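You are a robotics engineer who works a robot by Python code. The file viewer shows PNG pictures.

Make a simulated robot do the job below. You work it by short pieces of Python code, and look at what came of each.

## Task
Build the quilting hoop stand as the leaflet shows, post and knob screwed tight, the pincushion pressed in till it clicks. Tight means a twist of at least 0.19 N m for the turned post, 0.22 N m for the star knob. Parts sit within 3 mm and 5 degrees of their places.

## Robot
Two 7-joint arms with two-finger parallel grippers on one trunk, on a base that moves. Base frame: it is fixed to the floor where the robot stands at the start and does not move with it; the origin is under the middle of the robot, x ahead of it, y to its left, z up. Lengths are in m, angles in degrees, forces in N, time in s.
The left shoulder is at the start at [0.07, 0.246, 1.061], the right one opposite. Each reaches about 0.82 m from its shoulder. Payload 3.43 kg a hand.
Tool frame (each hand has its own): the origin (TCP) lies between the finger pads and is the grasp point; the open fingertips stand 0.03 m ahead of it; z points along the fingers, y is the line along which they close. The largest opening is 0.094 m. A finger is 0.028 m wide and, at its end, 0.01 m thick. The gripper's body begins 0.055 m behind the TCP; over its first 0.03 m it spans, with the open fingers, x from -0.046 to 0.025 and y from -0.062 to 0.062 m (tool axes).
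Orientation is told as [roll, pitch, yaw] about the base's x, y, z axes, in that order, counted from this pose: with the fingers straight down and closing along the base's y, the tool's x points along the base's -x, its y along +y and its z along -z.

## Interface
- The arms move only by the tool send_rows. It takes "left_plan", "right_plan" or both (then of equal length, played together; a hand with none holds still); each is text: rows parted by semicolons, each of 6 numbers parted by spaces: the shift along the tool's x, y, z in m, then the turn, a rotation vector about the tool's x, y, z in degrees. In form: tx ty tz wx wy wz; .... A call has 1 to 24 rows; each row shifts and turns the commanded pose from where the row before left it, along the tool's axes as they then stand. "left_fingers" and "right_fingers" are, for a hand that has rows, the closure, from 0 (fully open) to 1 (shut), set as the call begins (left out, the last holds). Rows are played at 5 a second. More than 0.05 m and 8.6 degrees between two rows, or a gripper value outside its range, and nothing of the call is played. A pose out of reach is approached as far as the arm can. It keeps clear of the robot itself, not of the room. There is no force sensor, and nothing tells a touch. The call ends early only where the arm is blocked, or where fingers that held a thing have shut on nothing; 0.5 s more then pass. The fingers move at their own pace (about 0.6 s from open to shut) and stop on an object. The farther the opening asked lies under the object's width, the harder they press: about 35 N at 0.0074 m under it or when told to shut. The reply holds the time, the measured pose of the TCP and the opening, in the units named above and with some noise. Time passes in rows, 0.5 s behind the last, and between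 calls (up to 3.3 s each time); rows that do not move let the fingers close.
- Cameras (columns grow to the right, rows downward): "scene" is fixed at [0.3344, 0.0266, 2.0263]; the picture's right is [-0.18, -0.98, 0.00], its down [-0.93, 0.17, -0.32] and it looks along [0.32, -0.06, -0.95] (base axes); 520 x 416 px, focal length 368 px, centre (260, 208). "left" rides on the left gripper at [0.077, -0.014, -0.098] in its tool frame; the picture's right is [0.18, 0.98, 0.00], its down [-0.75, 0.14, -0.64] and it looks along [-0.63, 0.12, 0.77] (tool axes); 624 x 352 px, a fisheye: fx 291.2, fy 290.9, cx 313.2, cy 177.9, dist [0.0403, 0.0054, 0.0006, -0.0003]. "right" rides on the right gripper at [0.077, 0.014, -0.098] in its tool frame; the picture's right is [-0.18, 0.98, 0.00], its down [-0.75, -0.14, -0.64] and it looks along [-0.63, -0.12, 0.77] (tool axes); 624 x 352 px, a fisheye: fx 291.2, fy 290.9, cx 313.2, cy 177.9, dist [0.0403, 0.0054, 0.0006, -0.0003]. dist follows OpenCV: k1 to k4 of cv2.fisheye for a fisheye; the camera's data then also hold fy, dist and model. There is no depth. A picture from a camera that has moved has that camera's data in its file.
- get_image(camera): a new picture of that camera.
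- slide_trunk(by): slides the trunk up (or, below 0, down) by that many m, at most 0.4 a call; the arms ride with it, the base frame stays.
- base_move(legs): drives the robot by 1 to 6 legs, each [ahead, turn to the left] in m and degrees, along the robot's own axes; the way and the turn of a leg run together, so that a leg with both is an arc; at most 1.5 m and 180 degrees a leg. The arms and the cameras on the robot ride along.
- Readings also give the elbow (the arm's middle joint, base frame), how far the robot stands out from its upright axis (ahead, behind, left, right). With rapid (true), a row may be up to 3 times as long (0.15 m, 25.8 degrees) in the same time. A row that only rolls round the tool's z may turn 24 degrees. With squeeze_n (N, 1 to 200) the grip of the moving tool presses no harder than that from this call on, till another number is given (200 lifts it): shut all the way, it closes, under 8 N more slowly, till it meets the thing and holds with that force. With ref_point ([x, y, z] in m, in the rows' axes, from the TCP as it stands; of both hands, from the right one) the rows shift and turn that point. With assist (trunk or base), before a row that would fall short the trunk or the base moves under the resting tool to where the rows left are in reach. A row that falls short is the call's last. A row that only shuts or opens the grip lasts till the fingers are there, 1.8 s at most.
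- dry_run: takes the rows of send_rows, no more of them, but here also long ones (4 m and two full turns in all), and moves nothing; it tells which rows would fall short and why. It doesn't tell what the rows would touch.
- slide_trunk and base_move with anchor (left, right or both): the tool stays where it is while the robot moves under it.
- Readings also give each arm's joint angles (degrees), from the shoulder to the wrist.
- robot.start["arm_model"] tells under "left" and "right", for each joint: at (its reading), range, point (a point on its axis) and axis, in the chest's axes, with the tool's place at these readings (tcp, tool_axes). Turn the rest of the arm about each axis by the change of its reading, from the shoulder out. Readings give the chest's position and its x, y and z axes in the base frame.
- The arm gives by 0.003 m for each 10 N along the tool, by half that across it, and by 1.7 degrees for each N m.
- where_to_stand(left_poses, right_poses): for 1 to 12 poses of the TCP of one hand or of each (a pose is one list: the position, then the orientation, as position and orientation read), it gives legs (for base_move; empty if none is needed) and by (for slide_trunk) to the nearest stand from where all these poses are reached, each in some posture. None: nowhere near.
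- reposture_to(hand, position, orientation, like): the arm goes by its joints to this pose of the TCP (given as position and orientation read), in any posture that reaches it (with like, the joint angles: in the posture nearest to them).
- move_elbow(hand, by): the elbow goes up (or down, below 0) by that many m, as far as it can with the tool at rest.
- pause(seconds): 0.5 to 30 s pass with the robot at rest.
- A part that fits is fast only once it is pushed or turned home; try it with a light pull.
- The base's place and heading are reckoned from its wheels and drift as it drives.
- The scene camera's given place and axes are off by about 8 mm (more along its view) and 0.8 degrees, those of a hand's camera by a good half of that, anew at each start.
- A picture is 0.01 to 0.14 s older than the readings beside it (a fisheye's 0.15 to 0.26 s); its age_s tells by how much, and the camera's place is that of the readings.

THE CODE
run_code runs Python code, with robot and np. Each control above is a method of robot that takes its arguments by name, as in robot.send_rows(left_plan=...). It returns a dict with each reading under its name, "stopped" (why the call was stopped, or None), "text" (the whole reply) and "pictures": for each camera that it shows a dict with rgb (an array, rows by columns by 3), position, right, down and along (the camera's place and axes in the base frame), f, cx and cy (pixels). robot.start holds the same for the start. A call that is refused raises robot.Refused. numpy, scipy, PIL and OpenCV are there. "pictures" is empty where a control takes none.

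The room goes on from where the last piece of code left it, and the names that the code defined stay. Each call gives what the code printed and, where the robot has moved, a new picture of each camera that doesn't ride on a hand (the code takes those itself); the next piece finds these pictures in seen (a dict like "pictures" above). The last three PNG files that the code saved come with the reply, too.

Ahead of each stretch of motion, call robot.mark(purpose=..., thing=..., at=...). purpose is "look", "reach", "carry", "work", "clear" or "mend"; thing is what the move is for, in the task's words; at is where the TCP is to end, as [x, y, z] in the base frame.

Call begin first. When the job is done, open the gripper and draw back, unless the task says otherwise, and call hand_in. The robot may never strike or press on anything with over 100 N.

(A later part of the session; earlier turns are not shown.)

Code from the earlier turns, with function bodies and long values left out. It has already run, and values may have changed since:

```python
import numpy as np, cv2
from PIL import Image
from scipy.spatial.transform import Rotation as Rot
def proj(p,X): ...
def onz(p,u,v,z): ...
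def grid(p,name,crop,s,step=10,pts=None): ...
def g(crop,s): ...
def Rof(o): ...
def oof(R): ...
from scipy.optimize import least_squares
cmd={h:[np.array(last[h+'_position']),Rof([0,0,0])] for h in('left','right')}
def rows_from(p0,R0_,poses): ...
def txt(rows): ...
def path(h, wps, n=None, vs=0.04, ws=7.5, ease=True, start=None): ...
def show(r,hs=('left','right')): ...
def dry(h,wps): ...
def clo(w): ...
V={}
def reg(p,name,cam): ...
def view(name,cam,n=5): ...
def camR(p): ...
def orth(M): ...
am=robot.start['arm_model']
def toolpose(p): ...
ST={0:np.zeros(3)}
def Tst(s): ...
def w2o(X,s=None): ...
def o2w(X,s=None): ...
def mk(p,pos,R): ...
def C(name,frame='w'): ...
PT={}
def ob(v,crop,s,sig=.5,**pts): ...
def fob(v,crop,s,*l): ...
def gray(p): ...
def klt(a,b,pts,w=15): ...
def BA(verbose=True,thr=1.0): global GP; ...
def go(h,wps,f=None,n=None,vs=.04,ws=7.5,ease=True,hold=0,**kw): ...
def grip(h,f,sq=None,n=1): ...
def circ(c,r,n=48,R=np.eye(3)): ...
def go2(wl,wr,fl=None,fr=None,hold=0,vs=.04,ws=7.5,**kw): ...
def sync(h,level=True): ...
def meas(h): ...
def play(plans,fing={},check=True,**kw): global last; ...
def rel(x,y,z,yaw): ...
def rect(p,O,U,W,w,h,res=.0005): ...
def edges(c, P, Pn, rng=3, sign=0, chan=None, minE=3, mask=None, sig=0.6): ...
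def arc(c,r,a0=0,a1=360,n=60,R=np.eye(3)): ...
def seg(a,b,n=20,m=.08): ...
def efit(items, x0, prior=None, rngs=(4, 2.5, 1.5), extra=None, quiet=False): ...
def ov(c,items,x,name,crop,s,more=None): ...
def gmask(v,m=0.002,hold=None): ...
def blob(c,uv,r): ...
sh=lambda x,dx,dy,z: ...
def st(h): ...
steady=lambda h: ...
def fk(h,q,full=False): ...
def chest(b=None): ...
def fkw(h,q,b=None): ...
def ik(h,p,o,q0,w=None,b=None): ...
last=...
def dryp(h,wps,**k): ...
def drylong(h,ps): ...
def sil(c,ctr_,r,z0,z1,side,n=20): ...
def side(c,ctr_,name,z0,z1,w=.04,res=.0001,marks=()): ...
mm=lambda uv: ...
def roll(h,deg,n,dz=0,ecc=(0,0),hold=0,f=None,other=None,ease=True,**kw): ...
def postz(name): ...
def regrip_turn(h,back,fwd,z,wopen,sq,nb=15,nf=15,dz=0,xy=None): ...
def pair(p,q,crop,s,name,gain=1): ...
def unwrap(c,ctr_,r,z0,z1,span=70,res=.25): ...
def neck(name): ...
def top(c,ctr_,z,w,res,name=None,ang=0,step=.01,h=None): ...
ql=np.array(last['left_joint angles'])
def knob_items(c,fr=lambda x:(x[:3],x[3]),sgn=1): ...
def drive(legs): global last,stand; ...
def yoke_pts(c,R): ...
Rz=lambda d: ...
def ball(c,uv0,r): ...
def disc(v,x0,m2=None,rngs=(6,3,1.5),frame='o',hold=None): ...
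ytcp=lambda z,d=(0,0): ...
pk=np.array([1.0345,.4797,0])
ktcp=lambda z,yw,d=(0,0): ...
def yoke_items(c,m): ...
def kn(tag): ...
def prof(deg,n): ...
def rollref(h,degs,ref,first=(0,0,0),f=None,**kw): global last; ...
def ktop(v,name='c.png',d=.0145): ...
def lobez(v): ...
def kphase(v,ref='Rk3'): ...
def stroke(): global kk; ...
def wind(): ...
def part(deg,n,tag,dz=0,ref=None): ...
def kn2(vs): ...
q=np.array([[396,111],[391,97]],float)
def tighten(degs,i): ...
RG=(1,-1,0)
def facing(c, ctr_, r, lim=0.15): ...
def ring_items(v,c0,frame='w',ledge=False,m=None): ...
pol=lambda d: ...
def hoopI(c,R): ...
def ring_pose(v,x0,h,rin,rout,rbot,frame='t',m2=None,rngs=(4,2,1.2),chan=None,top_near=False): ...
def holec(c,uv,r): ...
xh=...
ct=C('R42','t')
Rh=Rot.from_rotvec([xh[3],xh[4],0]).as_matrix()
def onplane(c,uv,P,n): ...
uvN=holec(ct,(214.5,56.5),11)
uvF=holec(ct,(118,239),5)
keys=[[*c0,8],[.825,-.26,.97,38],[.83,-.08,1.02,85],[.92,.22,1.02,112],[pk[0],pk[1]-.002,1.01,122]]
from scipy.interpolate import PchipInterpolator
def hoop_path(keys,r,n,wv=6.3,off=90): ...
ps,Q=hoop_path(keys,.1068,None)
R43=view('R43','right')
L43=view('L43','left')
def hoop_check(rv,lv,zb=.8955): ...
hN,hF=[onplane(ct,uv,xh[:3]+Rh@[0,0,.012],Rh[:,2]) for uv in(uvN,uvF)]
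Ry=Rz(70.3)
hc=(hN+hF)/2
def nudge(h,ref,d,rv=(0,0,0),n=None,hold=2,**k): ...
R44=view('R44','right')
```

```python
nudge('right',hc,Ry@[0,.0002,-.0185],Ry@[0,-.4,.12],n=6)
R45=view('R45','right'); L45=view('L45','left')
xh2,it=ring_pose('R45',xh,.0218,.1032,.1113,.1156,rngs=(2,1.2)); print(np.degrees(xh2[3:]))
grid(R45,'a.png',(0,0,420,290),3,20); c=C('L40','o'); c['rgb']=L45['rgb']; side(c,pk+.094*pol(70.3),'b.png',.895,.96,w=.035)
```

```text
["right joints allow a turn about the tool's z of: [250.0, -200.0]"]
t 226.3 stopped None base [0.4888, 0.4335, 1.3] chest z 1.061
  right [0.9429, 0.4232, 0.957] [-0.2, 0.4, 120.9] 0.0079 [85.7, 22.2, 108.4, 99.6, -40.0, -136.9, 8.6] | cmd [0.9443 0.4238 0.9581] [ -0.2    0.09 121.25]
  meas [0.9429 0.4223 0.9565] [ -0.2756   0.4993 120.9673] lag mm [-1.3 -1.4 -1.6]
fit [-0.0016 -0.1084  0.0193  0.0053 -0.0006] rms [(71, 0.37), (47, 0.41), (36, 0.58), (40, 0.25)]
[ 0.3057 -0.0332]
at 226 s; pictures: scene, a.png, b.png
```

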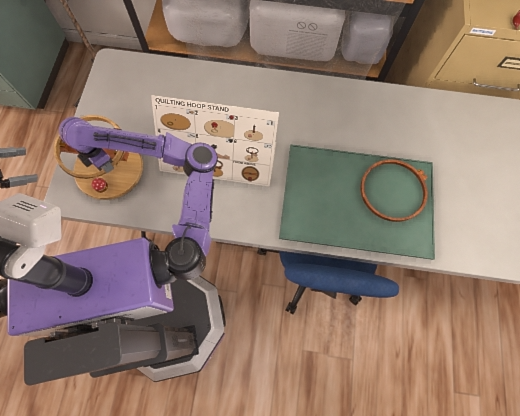

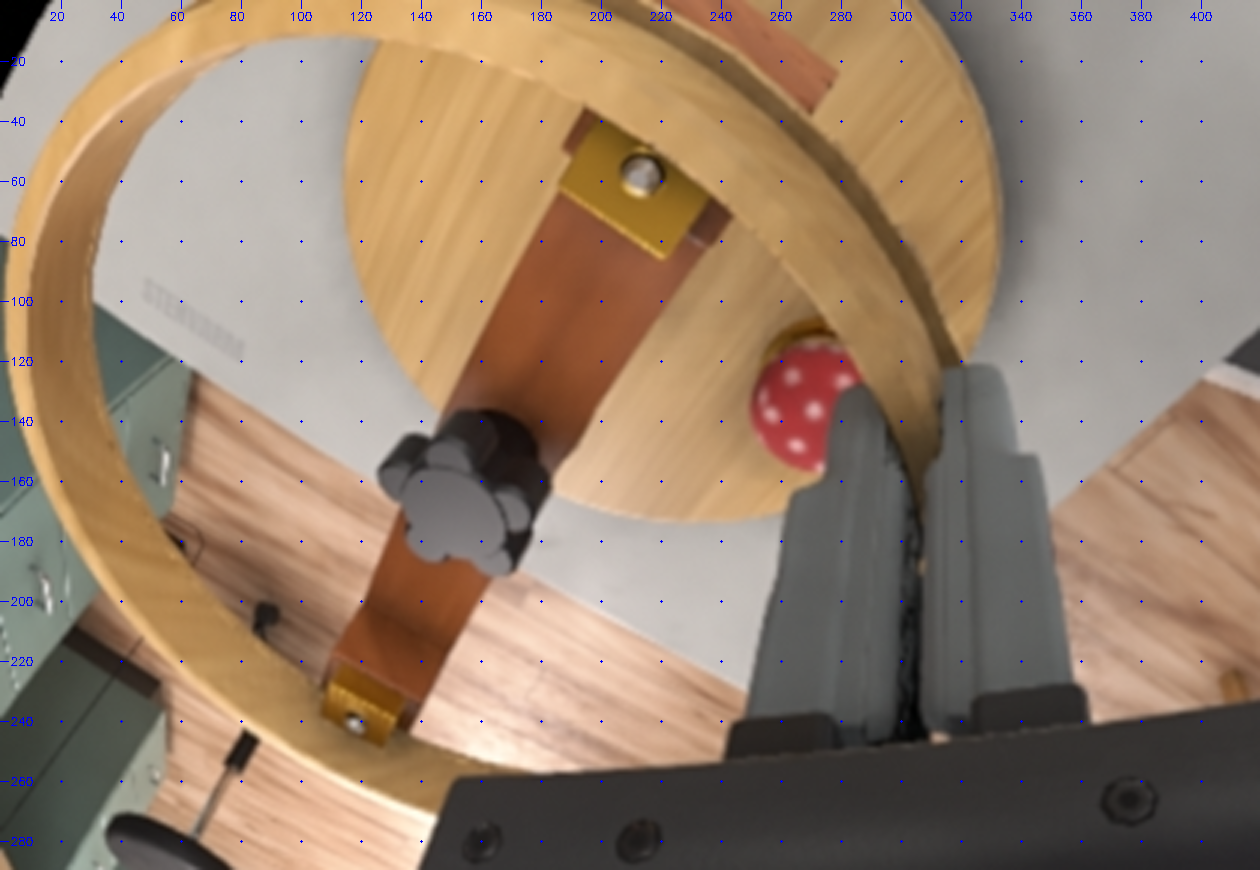

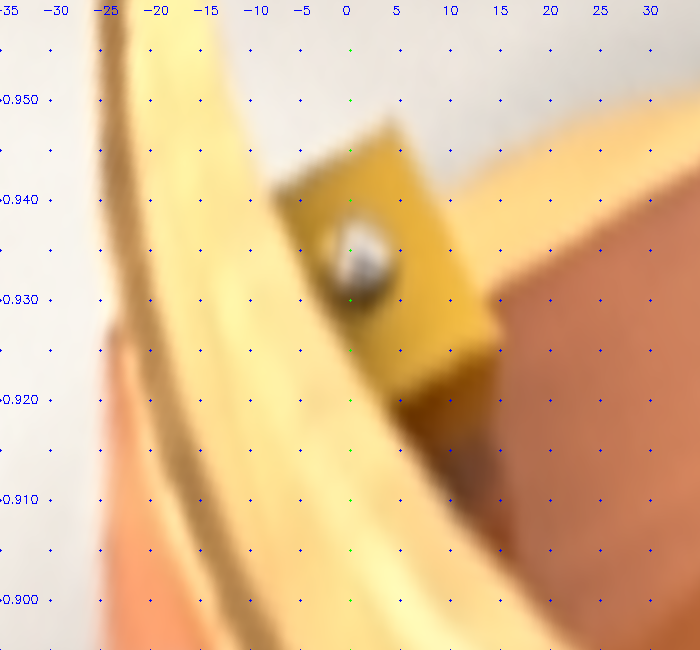

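```python
nudge('right',hc,[0,0,-.0015],n=1,hold=0)
p=cmd['right'][0]
robot.mark(purpose='clear',thing='inner hoop',at=[p[0],p[1],1.02])
ps=[tuple(cmd['right'])]*3+path('right',[((p[0],p[1],1.02),(0,0,122))],n=4); play({'right':ps+ps[-1:]},{'right':clo(.03)})
R46=view('R46','right'); L46=view('L46','left'); print(last['left_elbow'])
grid(R46,'a.png',(0,0,420,290),3,20); c=C('L40','o'); c['rgb']=L46['rgb']; side(c,pk+.094*pol(70.3),'b.png',.895,.96,w=.035)
grid(L46,'c.png',(100,0,520,200),3,20)
```

```text
["right joints allow a turn about the tool's z of: [250.0, -200.0]"]
t 227.0 stopped None base [0.4888, 0.4335, 1.3] chest z 1.061
  right [0.9439, 0.4243, 0.9562] [-0.3, 0.3, 120.9] 0.0079 [85.4, 22.3, 108.5, 99.8, -40.5, -136.6, 8.4] | cmd [0.9443 0.4238 0.9566] [ -0.2    0.09 121.25]
  meas [0.943  0.4236 0.9558] [ -0.4583   0.2363 120.9206] lag mm [-1.2 -0.2 -0.8]
["right joints allow a turn about the tool's z of: [250.0, -200.0]"]
t 229.2 stopped None base [0.4888, 0.4335, 1.3] chest z 1.0606
  right [0.9445, 0.424, 1.0192] [-0.1, 0.0, 121.7] 0.0294 [95.5, 21.1, 107.8, 95.1, -28.8, -140.2, 9.7] | cmd [0.9443 0.4238 1.02  ] [  0.   0. 122.]
[0.6106, 0.9705, 1.0742]
at 229 s; pictures: scene, a.png, b.png, c.png
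```

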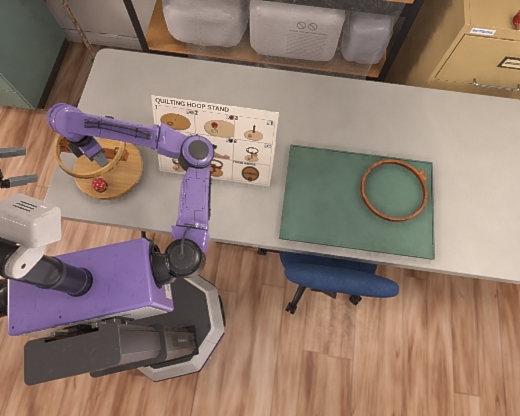

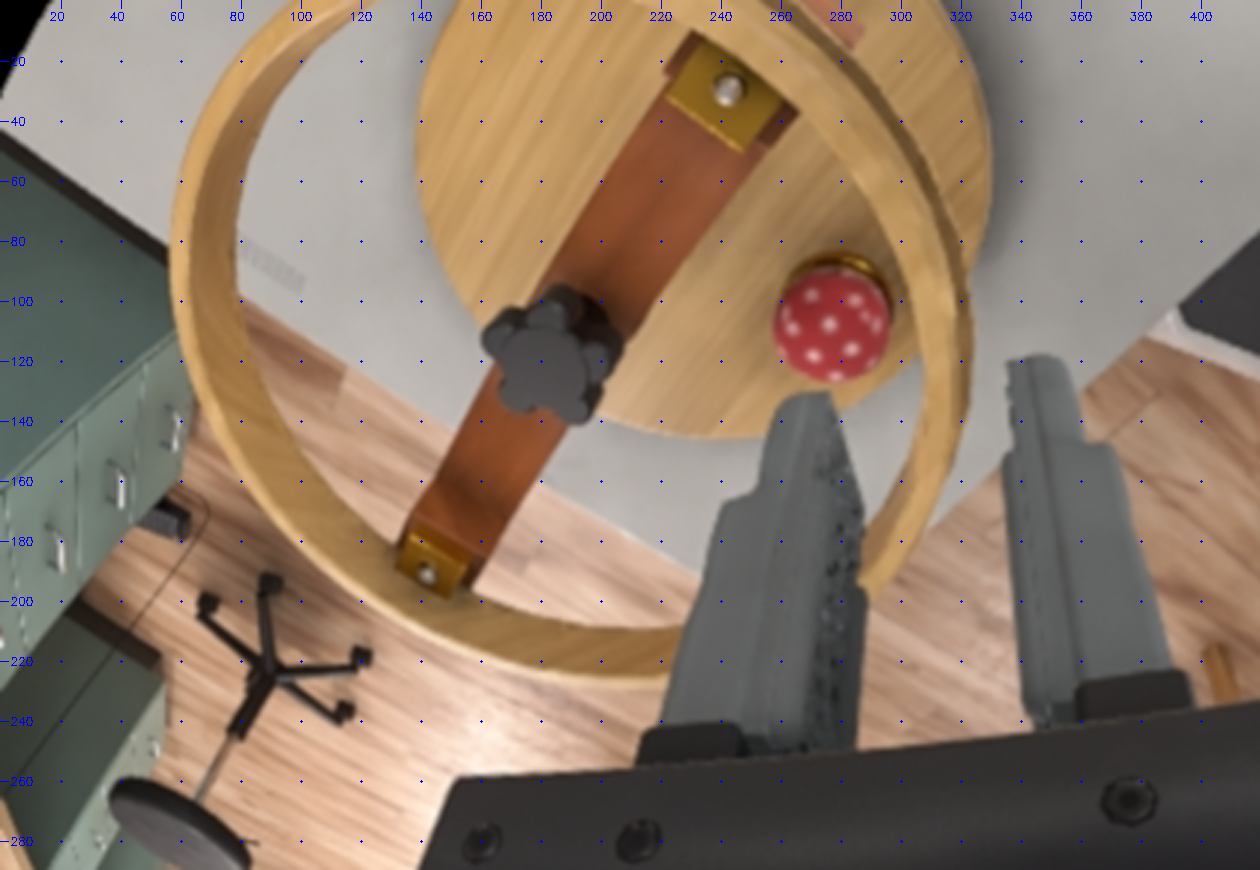

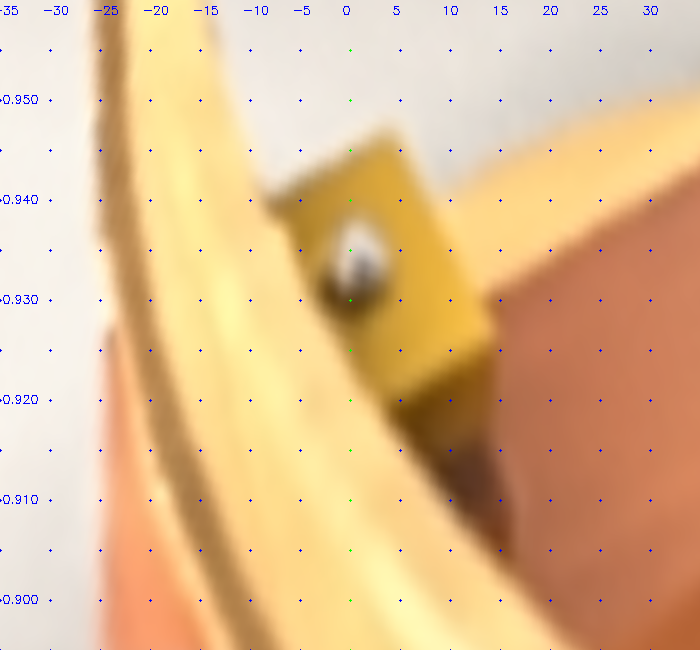

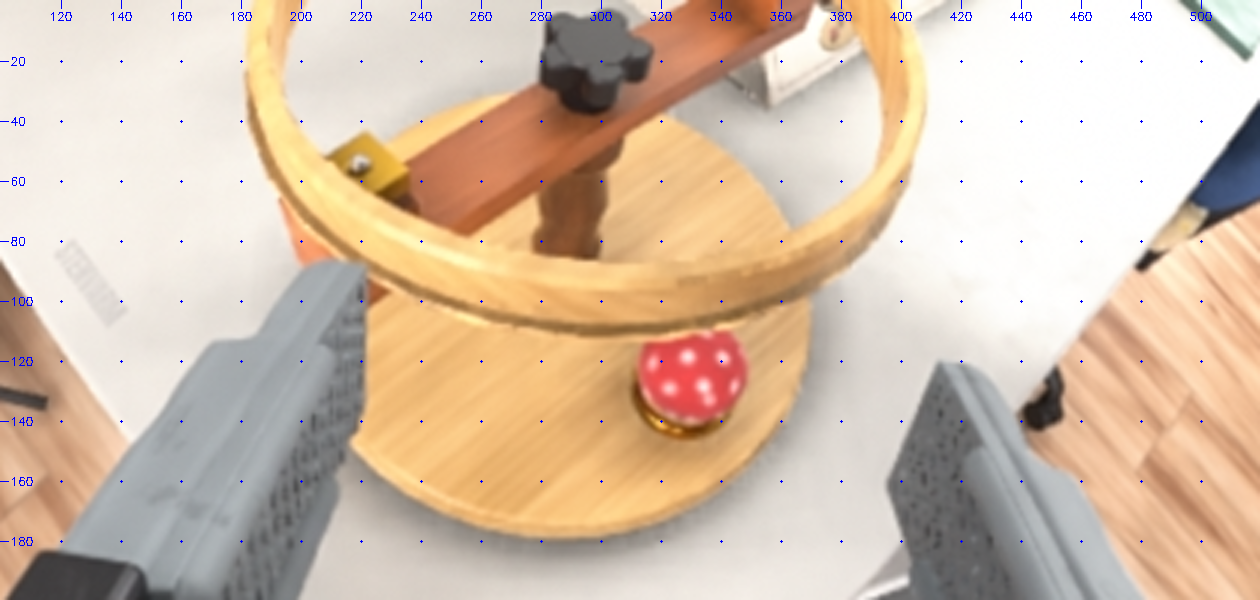

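```python
import inspect
view('S50','scene',8); view('R50','right'); view('L50','left')
grid(V['S50'],'a.png',(0,0,520,416),2,step=0)
cs=C('S50')
top(cs,(0.745,-0.5745),0.772,0.18,0.0004,'b.png',step=0.02)
im=np.vstack([V['R50']['rgb'],V['L50']['rgb']]); Image.fromarray(im).resize((936,1056)).save('c.png')
print(last['text'])
```

```text
time: 229.2
left_position: [0.9484, 0.6508, 1.0194]
left_orientation: [-0.2, 56.7, 109.6]
left_opening: 0.0938
left_joint angles: [104.1, 82.8, 86.1, 119.9, 116.4, 61.1, -61.1]
left_elbow: [0.6106, 0.9705, 1.0742]
right_position: [0.9445, 0.424, 1.0192]
right_orientation: [-0.1, 0.0, 121.7]
right_opening: 0.0294
right_joint angles: [95.5, 21.1, 107.8, 95.1, -28.8, -140.2, 9.7]
right_elbow: [0.8466, 0.1209, 1.0945]
right joints allow a turn about the tool's z of: [250.0, -200.0]
trunk travel left (down, up): [-0.64, 0.2]
robot x, y, heading: [0.4888, 0.4335, 1.3]
stands out: [0.53, 0.272, 0.597, 0.393]
chest position: [0.4892, 0.4374, 1.0606]
chest axes: [[0.9997, 0.0244, -0.0001], [-0.0244, 0.9997, -0.0002], [0.0001, 0.0002, 1.0]]
at 229 s; pictures: a.png, b.png, c.png
```

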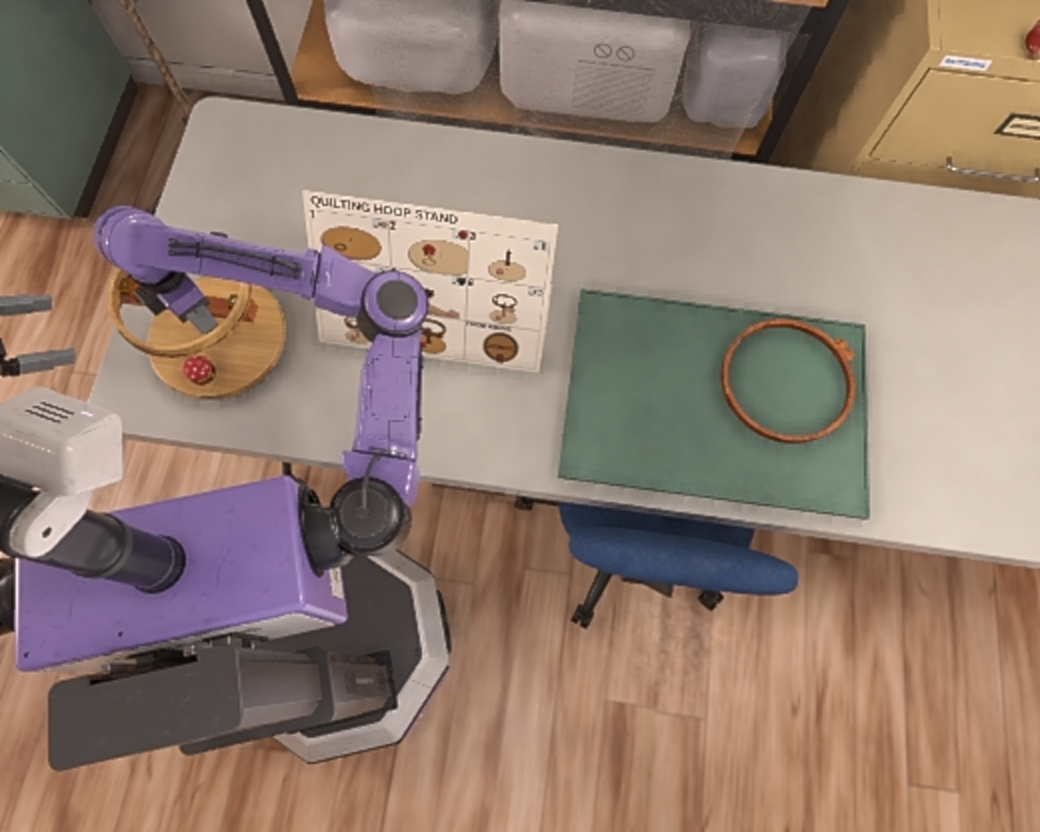

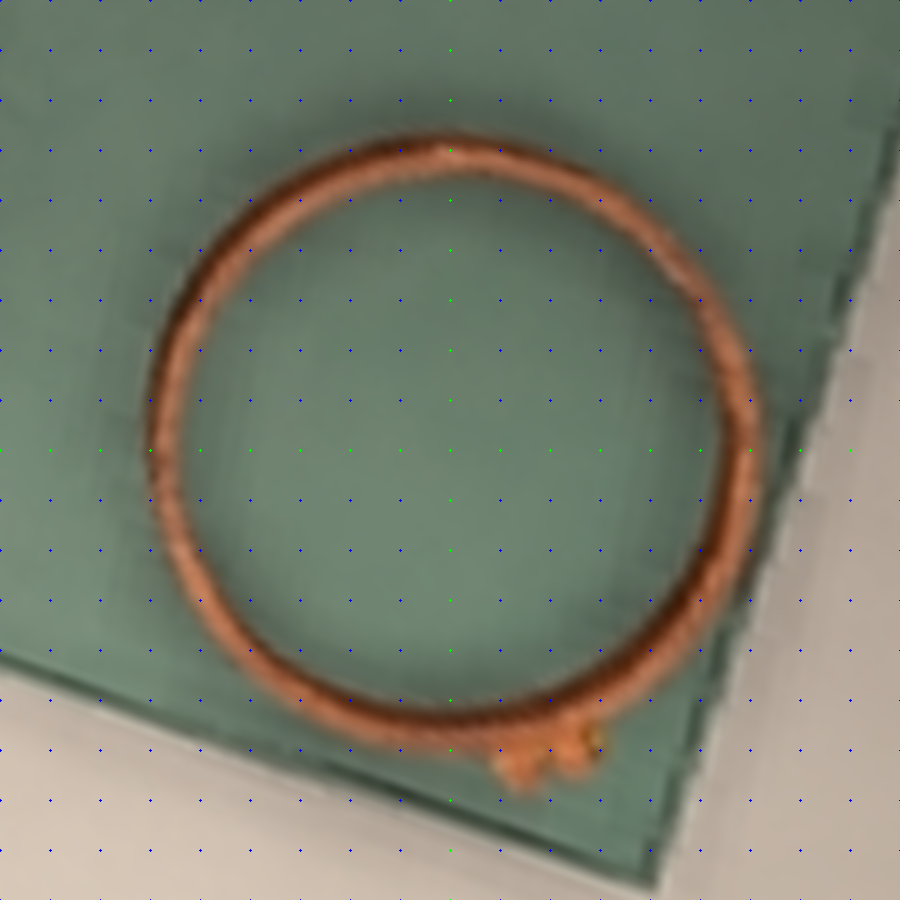

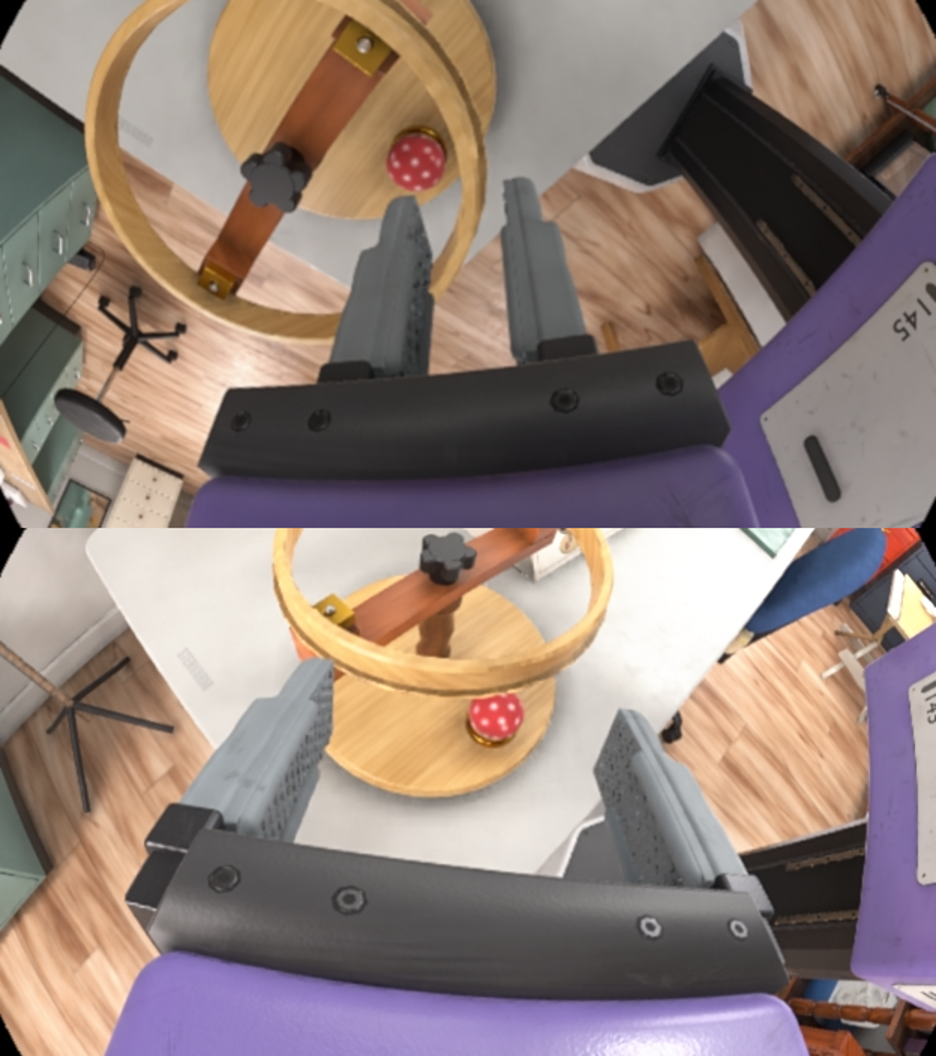

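```python
cw=np.array([0.7452,-0.5745,0]); sw=np.array([1.028,0.4546,0])
for ph in (55,65,75,85):
    p1=w2o(cw+0.1163*pol(ph)+[0,0,0.797]); p2=w2o(sw+0.1163*pol(ph-127.5)+[0,0,0.97]); p3=p2+[0,0,0.04]
    r=robot.where_to_stand(right_poses=[list(p1)+[0,0,ph+90-.5],list(p2)+[0,0,ph-127.5+90-.5],list(p3)+[0,0,ph-127.5+90-.5]])
    print(ph,p1,p2,r['text'])
```

```text
55 [ 0.8099 -0.4543  0.797 ] [1.0677 0.3665 0.97  ] legs: [[0.0, -71.6], [0.2372, 0.0], [0.0, 101.6]]
by: 0.0
65 [ 0.7925 -0.444   0.797 ] [1.0865 0.3741 0.97  ] legs: [[0.0, -71.6], [0.2372, 0.0], [0.0, 101.6]]
by: 0.0
75 [ 0.7735 -0.437   0.797 ] [1.1037 0.3849 0.97  ] legs: [[0.0, -71.6], [0.2372, 0.0], [0.0, 101.6]]
by: 0.0
85 [ 0.7535 -0.4333  0.797 ] [1.1188 0.3984 0.97  ] legs: [[0.0, -26.6], [0.1677, 0.0], [0.0, 26.6]]
by: 0.0
at 229 s; pictures: scene
```

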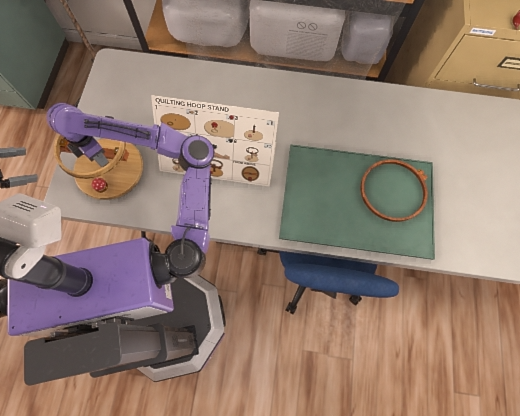

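```python
print(am['right']['range'])
q0=np.array(last['right_joint angles'])
p,o=rel(0.27,-0.52,1.02,140); q1,e=ik('right',p,o,q0); print('park',p,o,q1,e,fkw('right',q1)[2].round(3)[[3,5]])
for b in ([0.565,0.30,0],[0.55,0.315,0],[0.55,0.285,0],[0.58,0.30,0]):
  for cz in (1.061,):
    bb=b+[cz]; print(bb)
    for ph in (65,75):
        try:
            qa,ea=ik('right',cw+0.1163*pol(ph)+[0,0,0.797],(0,0,ph+90),q1,b=bb)
            qa2,ea2=ik('right',cw+0.1163*pol(ph)+[0,0,0.87],(0,0,ph+90),q1,b=bb)
            qb,eb=ik('right',sw+0.1163*pol(ph-127.5)+[0,0,1.015],(0,0,ph-37.5),q0+[0,0,0,0,0,0,0],b=bb)
            print(ph,qa,ea,qa2,ea2,qb,eb)
        except Exception as ex: print(ex)
```

```text
[[-66.0, 170.0], [-23.0, 147.0], [-147.0, 147.0], [2.0, 144.0], [-164.0, 164.0], [-164.0, 164.0], [-172.0, 172.0]]
park (np.float64(0.770527917974975), np.float64(-0.08024057678315216), 1.02) (0, 0, 141.3) [ 102.8  114.8  107.4  118.2   -6.1 -164.   -60.6] 0.0 [[ 0.476 -0.084  1.048]
 [ 0.771 -0.081  1.21 ]]
[0.565, 0.3, 0, 1.061]
65 [ 113.6  111.5   66.3   67.7  -65.1 -103.  -164.6] 0.01 [ 117.3  111.7   77.1   69.6  -61.8 -121.8 -155. ] 0.01 [ 109.1    3.2   88.2   66.1  -31.5 -119.7   77. ] 0.0
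75 [ 122.1  117.6   66.1   72.1  -69.6 -110.  -171.9] 0.01 [ 128.4  116.9   75.1   73.9  -64.2 -131.1 -160.8] 0.01 [ 106.6   -1.4   91.1   57.8  -33.4 -123.3   65.7] 0.0
[0.55, 0.315, 0, 1.061]
65 [ 102.6  104.5   68.7   60.   -58.9  -96.6 -169.7] 0.01 [ 107.8  105.9   79.9   62.1  -59.3 -115.2 -160.3] 0.01 [ 108.2    4.3   88.6   64.3  -32.1 -120.9   74.8] 0.0
75 [ 141.8  116.8   58.4   65.1  -76.4 -117.8 -172. ] 0.02 [ 117.2  110.9   77.2   67.1  -62.1 -121.3 -167.1] 0.01 [ 105.8   -0.5   91.5   55.7  -34.1 -124.3   63.4] 0.0
[0.55, 0.285, 0, 1.061]
65 [ 113.4  111.5   65.9   71.3  -65.1 -103.  -160.9] 0.01 [ 117.9  111.8   76.    73.1  -61.1 -122.1 -151.2] 0.01 [ 108.    -2.    88.9   57.5  -32.1 -121.4   74.7] 0.0
75 [ 122.7  117.8   65.    75.7  -69.5 -110.5 -168.1] 0.01 [ 130.5  117.4   73.1   77.4  -63.3 -132.7 -156.3] 0.01 [ 105.7   -7.5   92.1   47.3  -34.5 -125.1   62.6] 0.0
[0.58, 0.3, 0, 1.061]
65 [ 117.8  114.8   66.4   69.3  -67.5 -106.4 -164.2] 0.01 [ 121.7  114.4   76.8   71.2  -63.1 -125.6 -154.2] 0.01 [ 110.     4.9   87.8   70.7  -31.  -118.4   79. ] 0.0
75 [ 124.6  120.6   67.2   73.4  -71.2 -113.1 -171.9] 0.01 [ 134.3  119.9   75.2   75.2  -65.4 -137.3 -159. ] 0.01 [ 107.4    0.7   90.6   63.   -32.7 -122.    68.1] 0.0
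at 229 s; pictures: none, as the robot has not moved
```

```python
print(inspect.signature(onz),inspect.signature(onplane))
bw=o2w([0.4888,0.4335,0]); hw=1.3+np.degrees(ST[5][2]); print(bw,hw)
Rb=Rz(hw)
for z in (1.1,1.15,1.2,1.25):
    print(z,[(Rb.T@(np.array(onz(cs,u/2,v/2,z)).ravel()-bw)).round(3) for u,v in ((290,478),(346,618),(18,668))])
cr=C('R50'); cl=C('L50')
for xf in (0.08,0.1,0.12,0.14):
    out=[]
    for c,u,v in ((cr,720,405),(cr,936,158),(cr,762,416),(cr,925,262),(cl,878,658-528),(cl,856,968-528),(cl,915,660-528),(cl,920,960-528)):
        X=np.array(onplane(c,u/1.5,v/1.5,bw+Rb@[xf,0,0],Rb@[1,0,0])).ravel(); out.append((Rb.T@(X-bw)).round(3)[1:].tolist())
    print(xf,out)
ql=np.array(last['left_joint angles']); p,o=rel(0.36,0.33,1.08,0)
q,e=ik('left',p,(0,57,110),ql); print(p,q,e,fkw('left',q)[2].round(3))
```

```text
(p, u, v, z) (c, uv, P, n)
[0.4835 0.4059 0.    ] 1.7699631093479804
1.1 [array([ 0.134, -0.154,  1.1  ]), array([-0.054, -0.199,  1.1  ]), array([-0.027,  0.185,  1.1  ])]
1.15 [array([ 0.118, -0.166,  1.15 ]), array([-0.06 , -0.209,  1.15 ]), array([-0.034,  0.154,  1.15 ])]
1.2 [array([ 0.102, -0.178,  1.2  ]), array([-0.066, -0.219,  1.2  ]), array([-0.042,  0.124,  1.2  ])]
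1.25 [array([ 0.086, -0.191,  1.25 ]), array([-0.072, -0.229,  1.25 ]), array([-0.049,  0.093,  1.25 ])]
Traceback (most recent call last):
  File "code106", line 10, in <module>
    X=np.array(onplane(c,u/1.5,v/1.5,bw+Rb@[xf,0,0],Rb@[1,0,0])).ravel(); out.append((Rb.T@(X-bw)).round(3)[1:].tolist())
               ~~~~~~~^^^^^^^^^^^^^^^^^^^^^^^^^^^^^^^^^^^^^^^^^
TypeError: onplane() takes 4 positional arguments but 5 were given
at 229 s; pictures: none, as the robot has not moved
```

```python
for xf in (0.10,0.12,0.14):
    out=[]
    for c,u,v in ((cr,720,405),(cr,936,158),(cr,762,416),(cr,925,262),(cl,878,658-528),(cl,856,968-528),(cl,915,660-528),(cl,920,960-528)):
        X=np.array(onplane(c,(u/1.5,v/1.5),bw+Rb@[xf,0,0],Rb@[1,0,0])).ravel(); out.append((Rb.T@(X-bw)).round(3)[1:].tolist())
    print(xf,out)
ql=np.array(last['left_joint angles']); p,o=rel(0.36,0.33,1.08,0)
q,e=ik('left',p,(0,57,110),ql); print(p,q,e,fkw('left',q)[2].round(3))
print([k for k in V if k.startswith('S')])
```

```text
0.1 [[0.16, 0.899], [-0.159, 0.888], [0.118, 0.94], [-0.088, 0.94], [-0.195, 0.901], [0.158, 0.883], [-0.158, 0.951], [0.152, 0.946]]
0.12 [[0.146, 0.91], [-0.156, 0.9], [0.106, 0.95], [-0.089, 0.949], [-0.171, 0.914], [0.163, 0.897], [-0.136, 0.96], [0.157, 0.956]]
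0.14 [[0.132, 0.922], [-0.153, 0.912], [0.095, 0.959], [-0.09, 0.959], [-0.146, 0.926], [0.168, 0.91], [-0.114, 0.97], [0.163, 0.966]]
(np.float64(0.8412205192771536), np.float64(0.7715825011626918), 1.08) [109.1 108.3  96.6 122.6 116.   93.1 -78.3] 0.0 [[0.555 0.616 1.061]
 [0.553 0.686 1.061]
 [0.525 0.767 1.052]
 [0.486 0.968 1.043]
 [0.586 0.973 1.091]
 [0.787 0.921 1.183]
 [0.803 0.878 1.154]]
['S0', 'S1', 'S50']
at 229 s; pictures: none, as the robot has not moved
```

```python
for z in (0.7,0.8,0.9,1.0):
    X=np.array([np.array(onz(cs,u/2,v/2,z)).ravel() for u,v in ((574,540),(620,556),(680,568),(740,576),(794,580))])
    print(z,X.round(3)[:,:2].tolist(),(proj(cl,X)).round(0).tolist())
grid(V['L50'],'a.png',(440,0,624,130),5,step=20)
dryp('right',[rel(0.28,-0.60,1.02,145)])
dryp('left',[(rel(0.36,0.33,1.09,0)[0],(0,57,110))])
p,o=rel(0.28,-0.60,1.02,145); q1,e=ik('right',p,o,q0); print(q1,e,fkw('right',q1)[2].round(3)[[3,5]])
```

```text
0.7 [[0.539, -0.132], [0.496, -0.206], [0.455, -0.307], [0.422, -0.408], [0.397, -0.5]] [[532.0, 50.0], [542.0, 44.0], [549.0, 34.0], [554.0, 24.0], [556.0, 16.0]]
0.8 [[0.523, -0.12], [0.483, -0.189], [0.446, -0.282], [0.415, -0.375], [0.392, -0.461]] [[560.0, 36.0], [567.0, 31.0], [572.0, 22.0], [575.0, 13.0], [576.0, 5.0]]
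0.9 [[0.508, -0.109], [0.471, -0.172], [0.436, -0.257], [0.408, -0.343], [0.387, -0.421]] [[590.0, 20.0], [595.0, 16.0], [598.0, 8.0], [599.0, 1.0], [598.0, -6.0]]
1.0 [[0.492, -0.097], [0.458, -0.155], [0.427, -0.232], [0.401, -0.311], [0.382, -0.382]] [[623.0, 2.0], [626.0, -1.0], [626.0, -7.0], [625.0, -13.0], [623.0, -19.0]]
17 every row is in reach
7 every row is in reach
[ 102.6  111.   106.   101.9  -14.4 -164.   -80.1] 0.0 [[ 0.495 -0.089  1.052]
 [ 0.782 -0.16   1.21 ]]
at 229 s; pictures: scene, a.png
```

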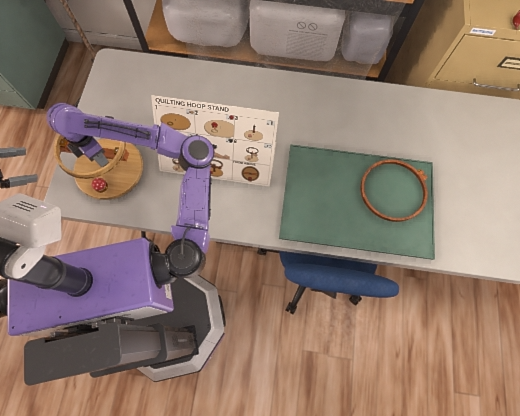

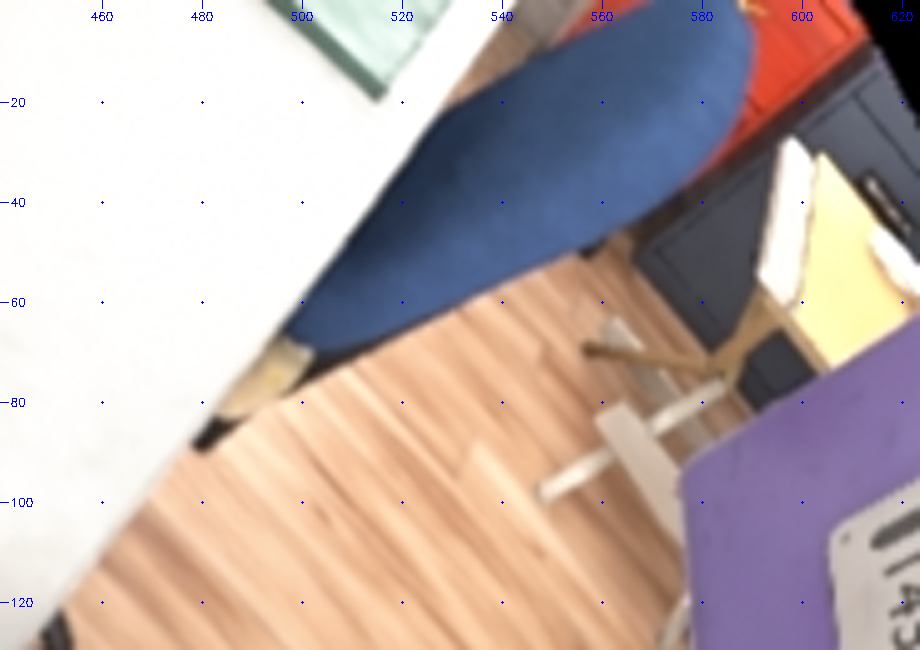

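```python
pr=rel(0.28,-0.58,1.02,143)
robot.mark(purpose='reach',thing='outer hoop',at=[float(x) for x in pr[0]])
go2([(rel(0.36,0.33,1.09,0)[0],(0,57,110))],[pr],hold=0)
print(last['left_elbow'],last['right_elbow'],last['stands out'])
```

```text
["left joints allow a turn about the tool's z of: [90.0, -250.0]", "right joints allow a turn about the tool's z of: [310.0, -90.0]"]
t 233.3 stopped None base [0.4888, 0.4335, 1.3] chest z 1.0574
  left [0.8403, 0.7717, 1.0901] [-0.2, 56.7, 109.6] 0.0938 [113.0, 107.1, 95.6, 121.8, 114.8, 95.2, -76.7] | cmd [0.8412 0.7716 1.09  ] [  0.  57. 110.]
  right [0.7795, -0.1383, 1.0189] [0.4, 0.1, 144.0] 0.0294 [88.1, 114.4, 116.1, 106.5, -21.0, -149.2, -87.7] | cmd [ 0.7819 -0.14    1.02  ] [  0.    0.  144.3]
[0.4918, 0.9698, 1.0376] [0.4779, -0.086, 1.0733] [0.424, 0.272, 0.591, 0.668]
at 233 s; pictures: scene
```

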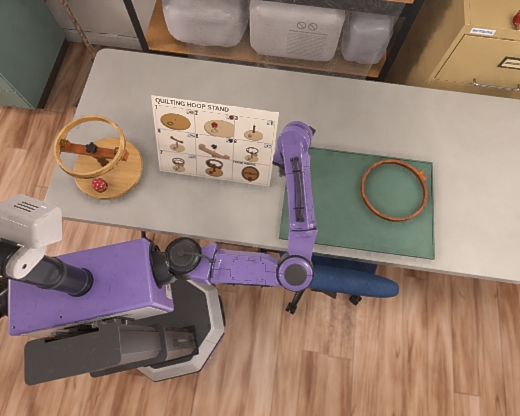

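```python
view('S51','scene',8)
pp=w2o(cw+0.1163*pol(60)+[0,0,0.797])
robot.mark(purpose='reach',thing='outer hoop',at=[float(x) for x in pp])
last=robot.slide_trunk(by=0.04); print(last['left_elbow'],last['chest position'])
drive([[0,-55],[0.133,0],[0,53.5]])
print(last['text'])
```

```text
[0.4926, 0.9704, 1.0778] [0.4895, 0.4384, 1.0997]
t 240.8 stopped None base [0.5711, 0.3304, 1.6] chest z 1.0998
  left [0.9203, 0.6605, 1.1295] [-0.2, 56.8, 110.3] 0.0938 [114.0, 107.5, 94.4, 122.2, 114.3, 95.0, -76.4] | cmd [0.8412 0.7716 1.09  ] [  0.  57. 110.]
  right [0.8591, -0.2505, 1.0602] [0.1, 0.1, 144.4] 0.0294 [90.0, 114.5, 114.5, 106.9, -21.2, -149.5, -87.7] | cmd [ 0.7819 -0.14    1.02  ] [  0.    0.  144.3]
chest axes: [[0.9997, 0.0255, -0.0001], [-0.0255, 0.9997, 0.0], [0.0001, 0.0, 1.0]] [0.424, 0.272, 0.59, 0.666]
left (array([0.9206, 0.6599, 1.1308]), array([ -0.2003,  56.7299, 110.08  ]))
right (array([ 0.8601, -0.2504,  1.0587]), array([  0.1718,   0.2124, 144.6614]))
time: 240.8
left_position: [0.9203, 0.6605, 1.1295]
left_orientation: [-0.2, 56.8, 110.3]
left_opening: 0.0938
left_joint angles: [114.0, 107.5, 94.4, 122.2, 114.3, 95.0, -76.4]
left_elbow: [0.5708, 0.8586, 1.0782]
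right_position: [0.8591, -0.2505, 1.0602]
right_orientation: [0.1, 0.1, 144.4]
right_opening: 0.0294
right_joint angles: [90.0, 114.5, 114.5, 106.9, -21.2, -149.5, -87.7]
right_elbow: [0.5568, -0.1932, 1.1135]
trunk travel left (down, up): [-0.681, 0.159]
robot x, y, heading: [0.5711, 0.3304, 1.6]
stands out: [0.424, 0.272, 0.59, 0.666]
chest position: [0.5698, 0.3254, 1.0998]
chest axes: [[0.9997, 0.0255, -0.0001], [-0.0255, 0.9997, 0.0], [0.0001, 0.0, 1.0]]
at 241 s; pictures: scene
```

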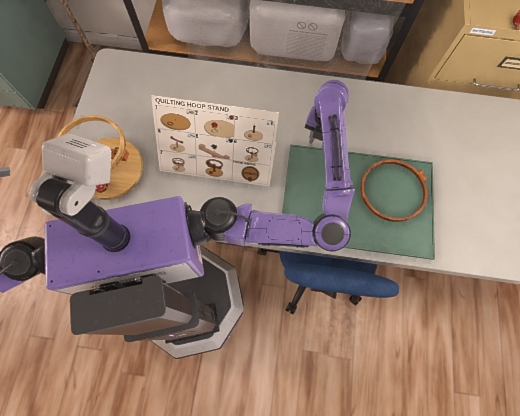

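```python
view('R52','right'); view('L52','left'); view('S52','scene',8)
names=['leafBL','leafBR','leafTL','leafTR','cNL','cFL','cNR','cFR']
P=np.array([PT[k] for k in names]); print(P)
cr=C('R52'); cl=C('L52')
ring=np.array([cw+0.1163*pol(a)+[0,0,0.776] for a in range(0,360,10)])
ring2=np.array([sw+0.107*pol(a)+[0,0,0.939] for a in range(0,360,10)])
grid(V['R52'],'a.png',(0,0,624,352),2,step=0,pts=proj(cr,np.vstack([P,ring])))
grid(V['L52'],'b.png',(0,0,624,352),2,step=0,pts=proj(cl,np.vstack([P,ring2])))
print(proj(cr,P),proj(cl,P))
```

```text
[[ 0.9872  0.2679  0.7535]
 [ 0.8492 -0.1265  0.7529]
 [ 1.1368  0.2213  1.0072]
 [ 0.9936 -0.1786  1.011 ]
 [ 0.646  -0.1208  0.758 ]
 [ 1.0049 -0.2408  0.7596]
 [ 0.4723 -0.6386  0.7608]
 [ 0.8281 -0.7581  0.7635]]
[[ 102.7236  194.6079]
 [ 249.4335  110.5516]
 [ -26.6689  235.3628]
 [  69.2653  107.7377]
 [ 335.8664  184.2095]
 [ 212.5718  -14.5185]
 [ 596.605    82.9751]
 [ 575.613  -137.8338]] [[ 333.9645   61.6914]
 [ 430.3604    0.5122]
 [ 294.0647  -81.5585]
 [ 423.8609 -104.8676]
 [ 488.9401   36.29  ]
 [ 394.0478  -40.3337]
 [ 529.8778   -8.1333]
 [ 461.8277  -63.887 ]]
at 241 s; pictures: a.png, b.png
```

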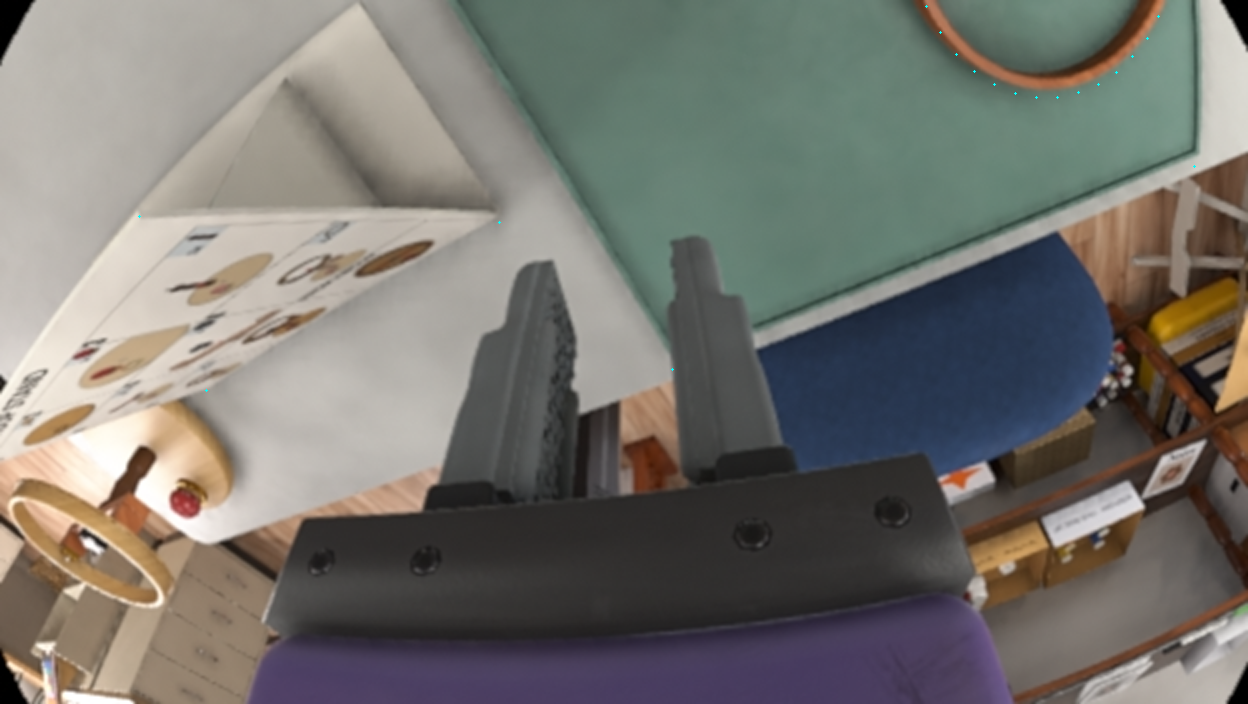

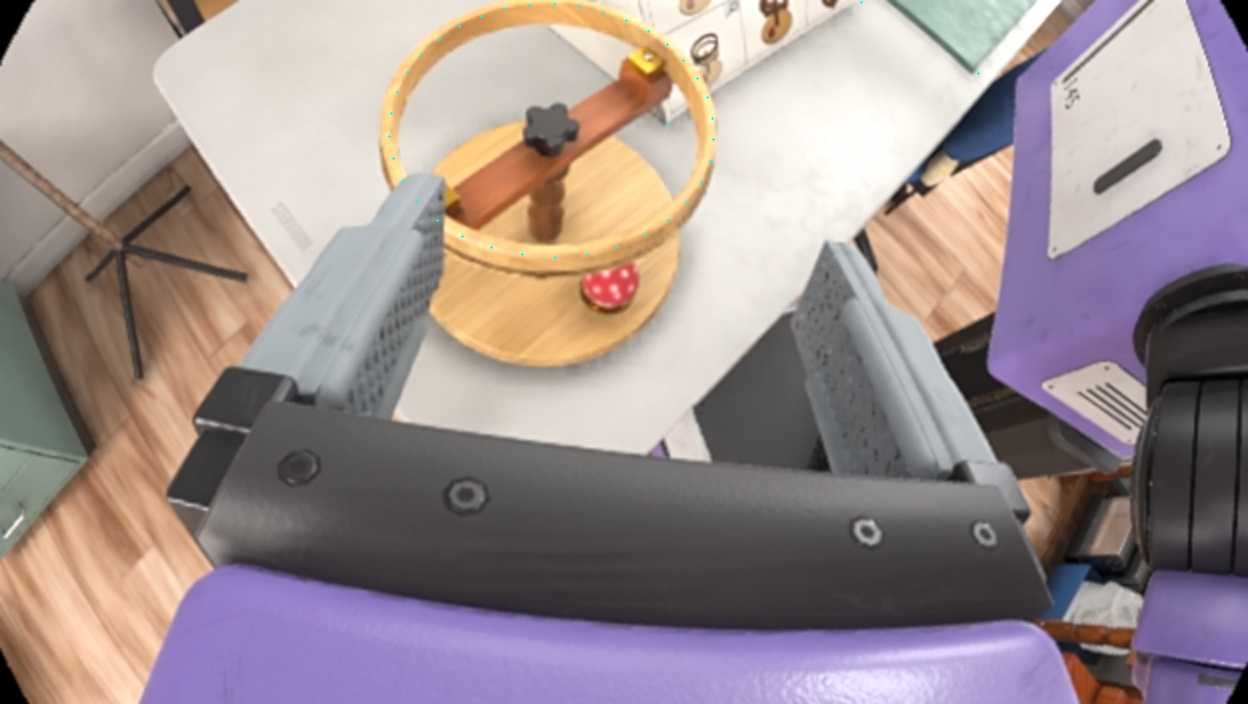

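```python
obs6=[('R52','leafBR',497,212),('R52','leafTR',140,213),('R52','cNR',1199,151),('L52','leafBL',665,123),('L52','cNL',975,71)]
def r6(x):
    ST[6]=x.copy(); return np.concatenate([proj(C(v),PT[k])[0]-np.array([(u+.5)/2-.5,(w+.5)/2-.5]) for v,k,u,w in obs6])
so=least_squares(r6,ST[5],x_scale=1e-3,loss='soft_l1'); print(so.x,r6(so.x).round(1))
co=w2o(cw); so6=w2o(sw); print(co,so6)
print(RG)
```

```text
[-0.0025 -0.0151 -0.0083] [ 0.9  2.9 -4.  -1.1 -0.6  1.   3.4  1.2  1.2 -0.5]
[ 0.7523 -0.5531  0.    ] [1.0265 0.4783 0.    ]
(1, -1, 0)
at 241 s; pictures: none, as the robot has not moved
```

```python
pp=co+0.1163*pol(60)+[0,0,0.797]
robot.mark(purpose='reach',thing='outer hoop',at=[float(x) for x in pp])
go('right',[(pp+[0.008,0.03,0.11],(0,0,149)),(pp+[0,0,0.04],(0,0,150))],hold=2)
st('right')
view('R53','right'); view('S53','scene',8)
c=C('R53','o')
it=ring_items('R53',[co[0],co[1],0.776],'o')
x=efit(it,[co[0],co[1],0.7764,0.758,0.1124,0.1202],prior=[.05,.05,.005,.005,.0005,.0005],rngs=(8,4,2,1.2))
ov(c,it,x,'a.png',(0,0,624,352),2); x53=x
```

```text
["right joints allow a turn about the tool's z of: [340.0, -10.0]"]
t 244.0 stopped None base [0.571, 0.3304, 1.5] chest z 1.0997
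  right [0.811, -0.4499, 0.8372] [0.2, -0.2, 149.7] 0.0294 [123.5, 112.0, 62.7, 63.5, -68.5, -107.5, -159.3] | cmd [ 0.8104 -0.4524  0.837 ] [  0.   0. 150.]
  meas [ 0.8094 -0.4516  0.8375] [  0.158   -0.248  149.7297] lag mm [-1.1  0.8  0.5]
fit [ 0.7497 -0.554   0.7752  0.7565  0.1124  0.1202] rms [(23, 0.14), (37, 0.22), (19, 0.57), (30, 0.31), (11, 0.66)]
Traceback (most recent call last):
  File "code113", line 9, in <module>
    ov(c,it,x,'a.png',(0,0,624,352),2); x53=x
    ~~^^^^^^^^^^^^^^^^^^^^^^^^^^^^^^^^
  File "code31", line 35, in ov
    grid(c,name,crop,s,20,proj(c,np.vstack(P)))
                                 ~~~~~~~~~^^^
ValueError: need at least one array to concatenate
at 244 s; pictures: scene
```

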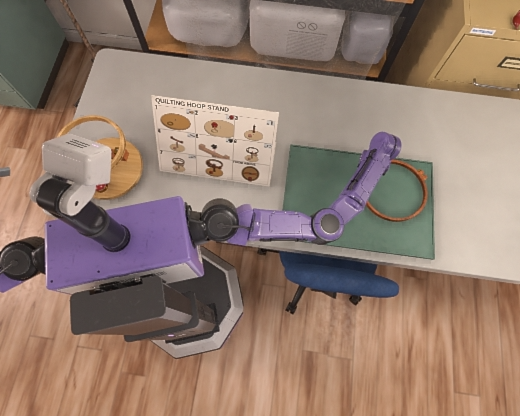

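```python
x53=x
xt,it=ring_pose('R53',[0,0.118,0.062,0,0],0.0187,0.1124,0.1202,0.1202,frame='t',chan=RG)
ov(it[0][0],it,xt,'a.png',(0,0,624,352),2)
t,R=toolpose(V['R53']); print(t,oof(R),R.T@(x53[:3]-t))
```

```text
fit [-0.0005  0.118   0.0632 -0.0044  0.0076] rms [(35, 0.24), (54, 0.2), (27, 0.37), (42, 0.32)]
[ 0.8094 -0.4516  0.8375] [  0.158   -0.248  149.7297] [0.0004 0.1183 0.0626]
at 244 s; pictures: a.png
```

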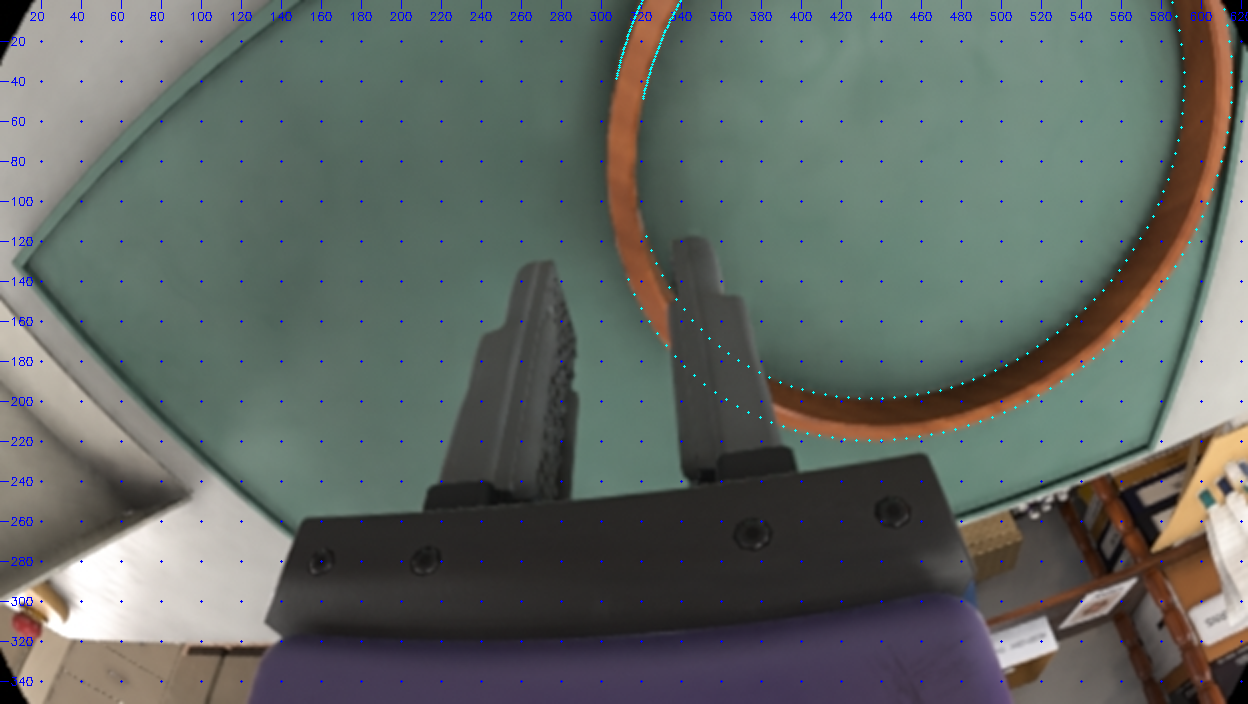

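```python
p=cmd['right'][0]+0.0021*pol(240)+[0,0,-0.042]
robot.mark(purpose='reach',thing='outer hoop',at=[float(x) for x in p])
go('right',[(p,(0,0,150))],n=3,hold=1)
view('R54','right')
xt,it=ring_pose('R54',[0,0.116,0.021,0,0],0.0187,0.1124,0.1202,0.1202,frame='t',chan=RG)
ov(it[0][0],it,xt,'a.png',(0,0,624,352),2); x54=xt; print(toolpose(V['R54'])[0])
```

```text
["right joints allow a turn about the tool's z of: [340.0, -10.0]"]
t 245.1 stopped None base [0.571, 0.3304, 1.5] chest z 1.0997
  right [0.8087, -0.4532, 0.7974] [0.2, -0.2, 149.7] 0.0294 [125.2, 110.9, 53.7, 59.9, -69.1, -98.2, -164.7] | cmd [ 0.8094 -0.4542  0.795 ] [  0.   0. 150.]
fit [-0.0027  0.1154  0.0249 -0.0184  0.0036] rms [(43, 0.46), (29, 0.24), (34, 0.5), (28, 0.26)]
[ 0.8074 -0.4533  0.7956]
at 245 s; pictures: scene, a.png
```

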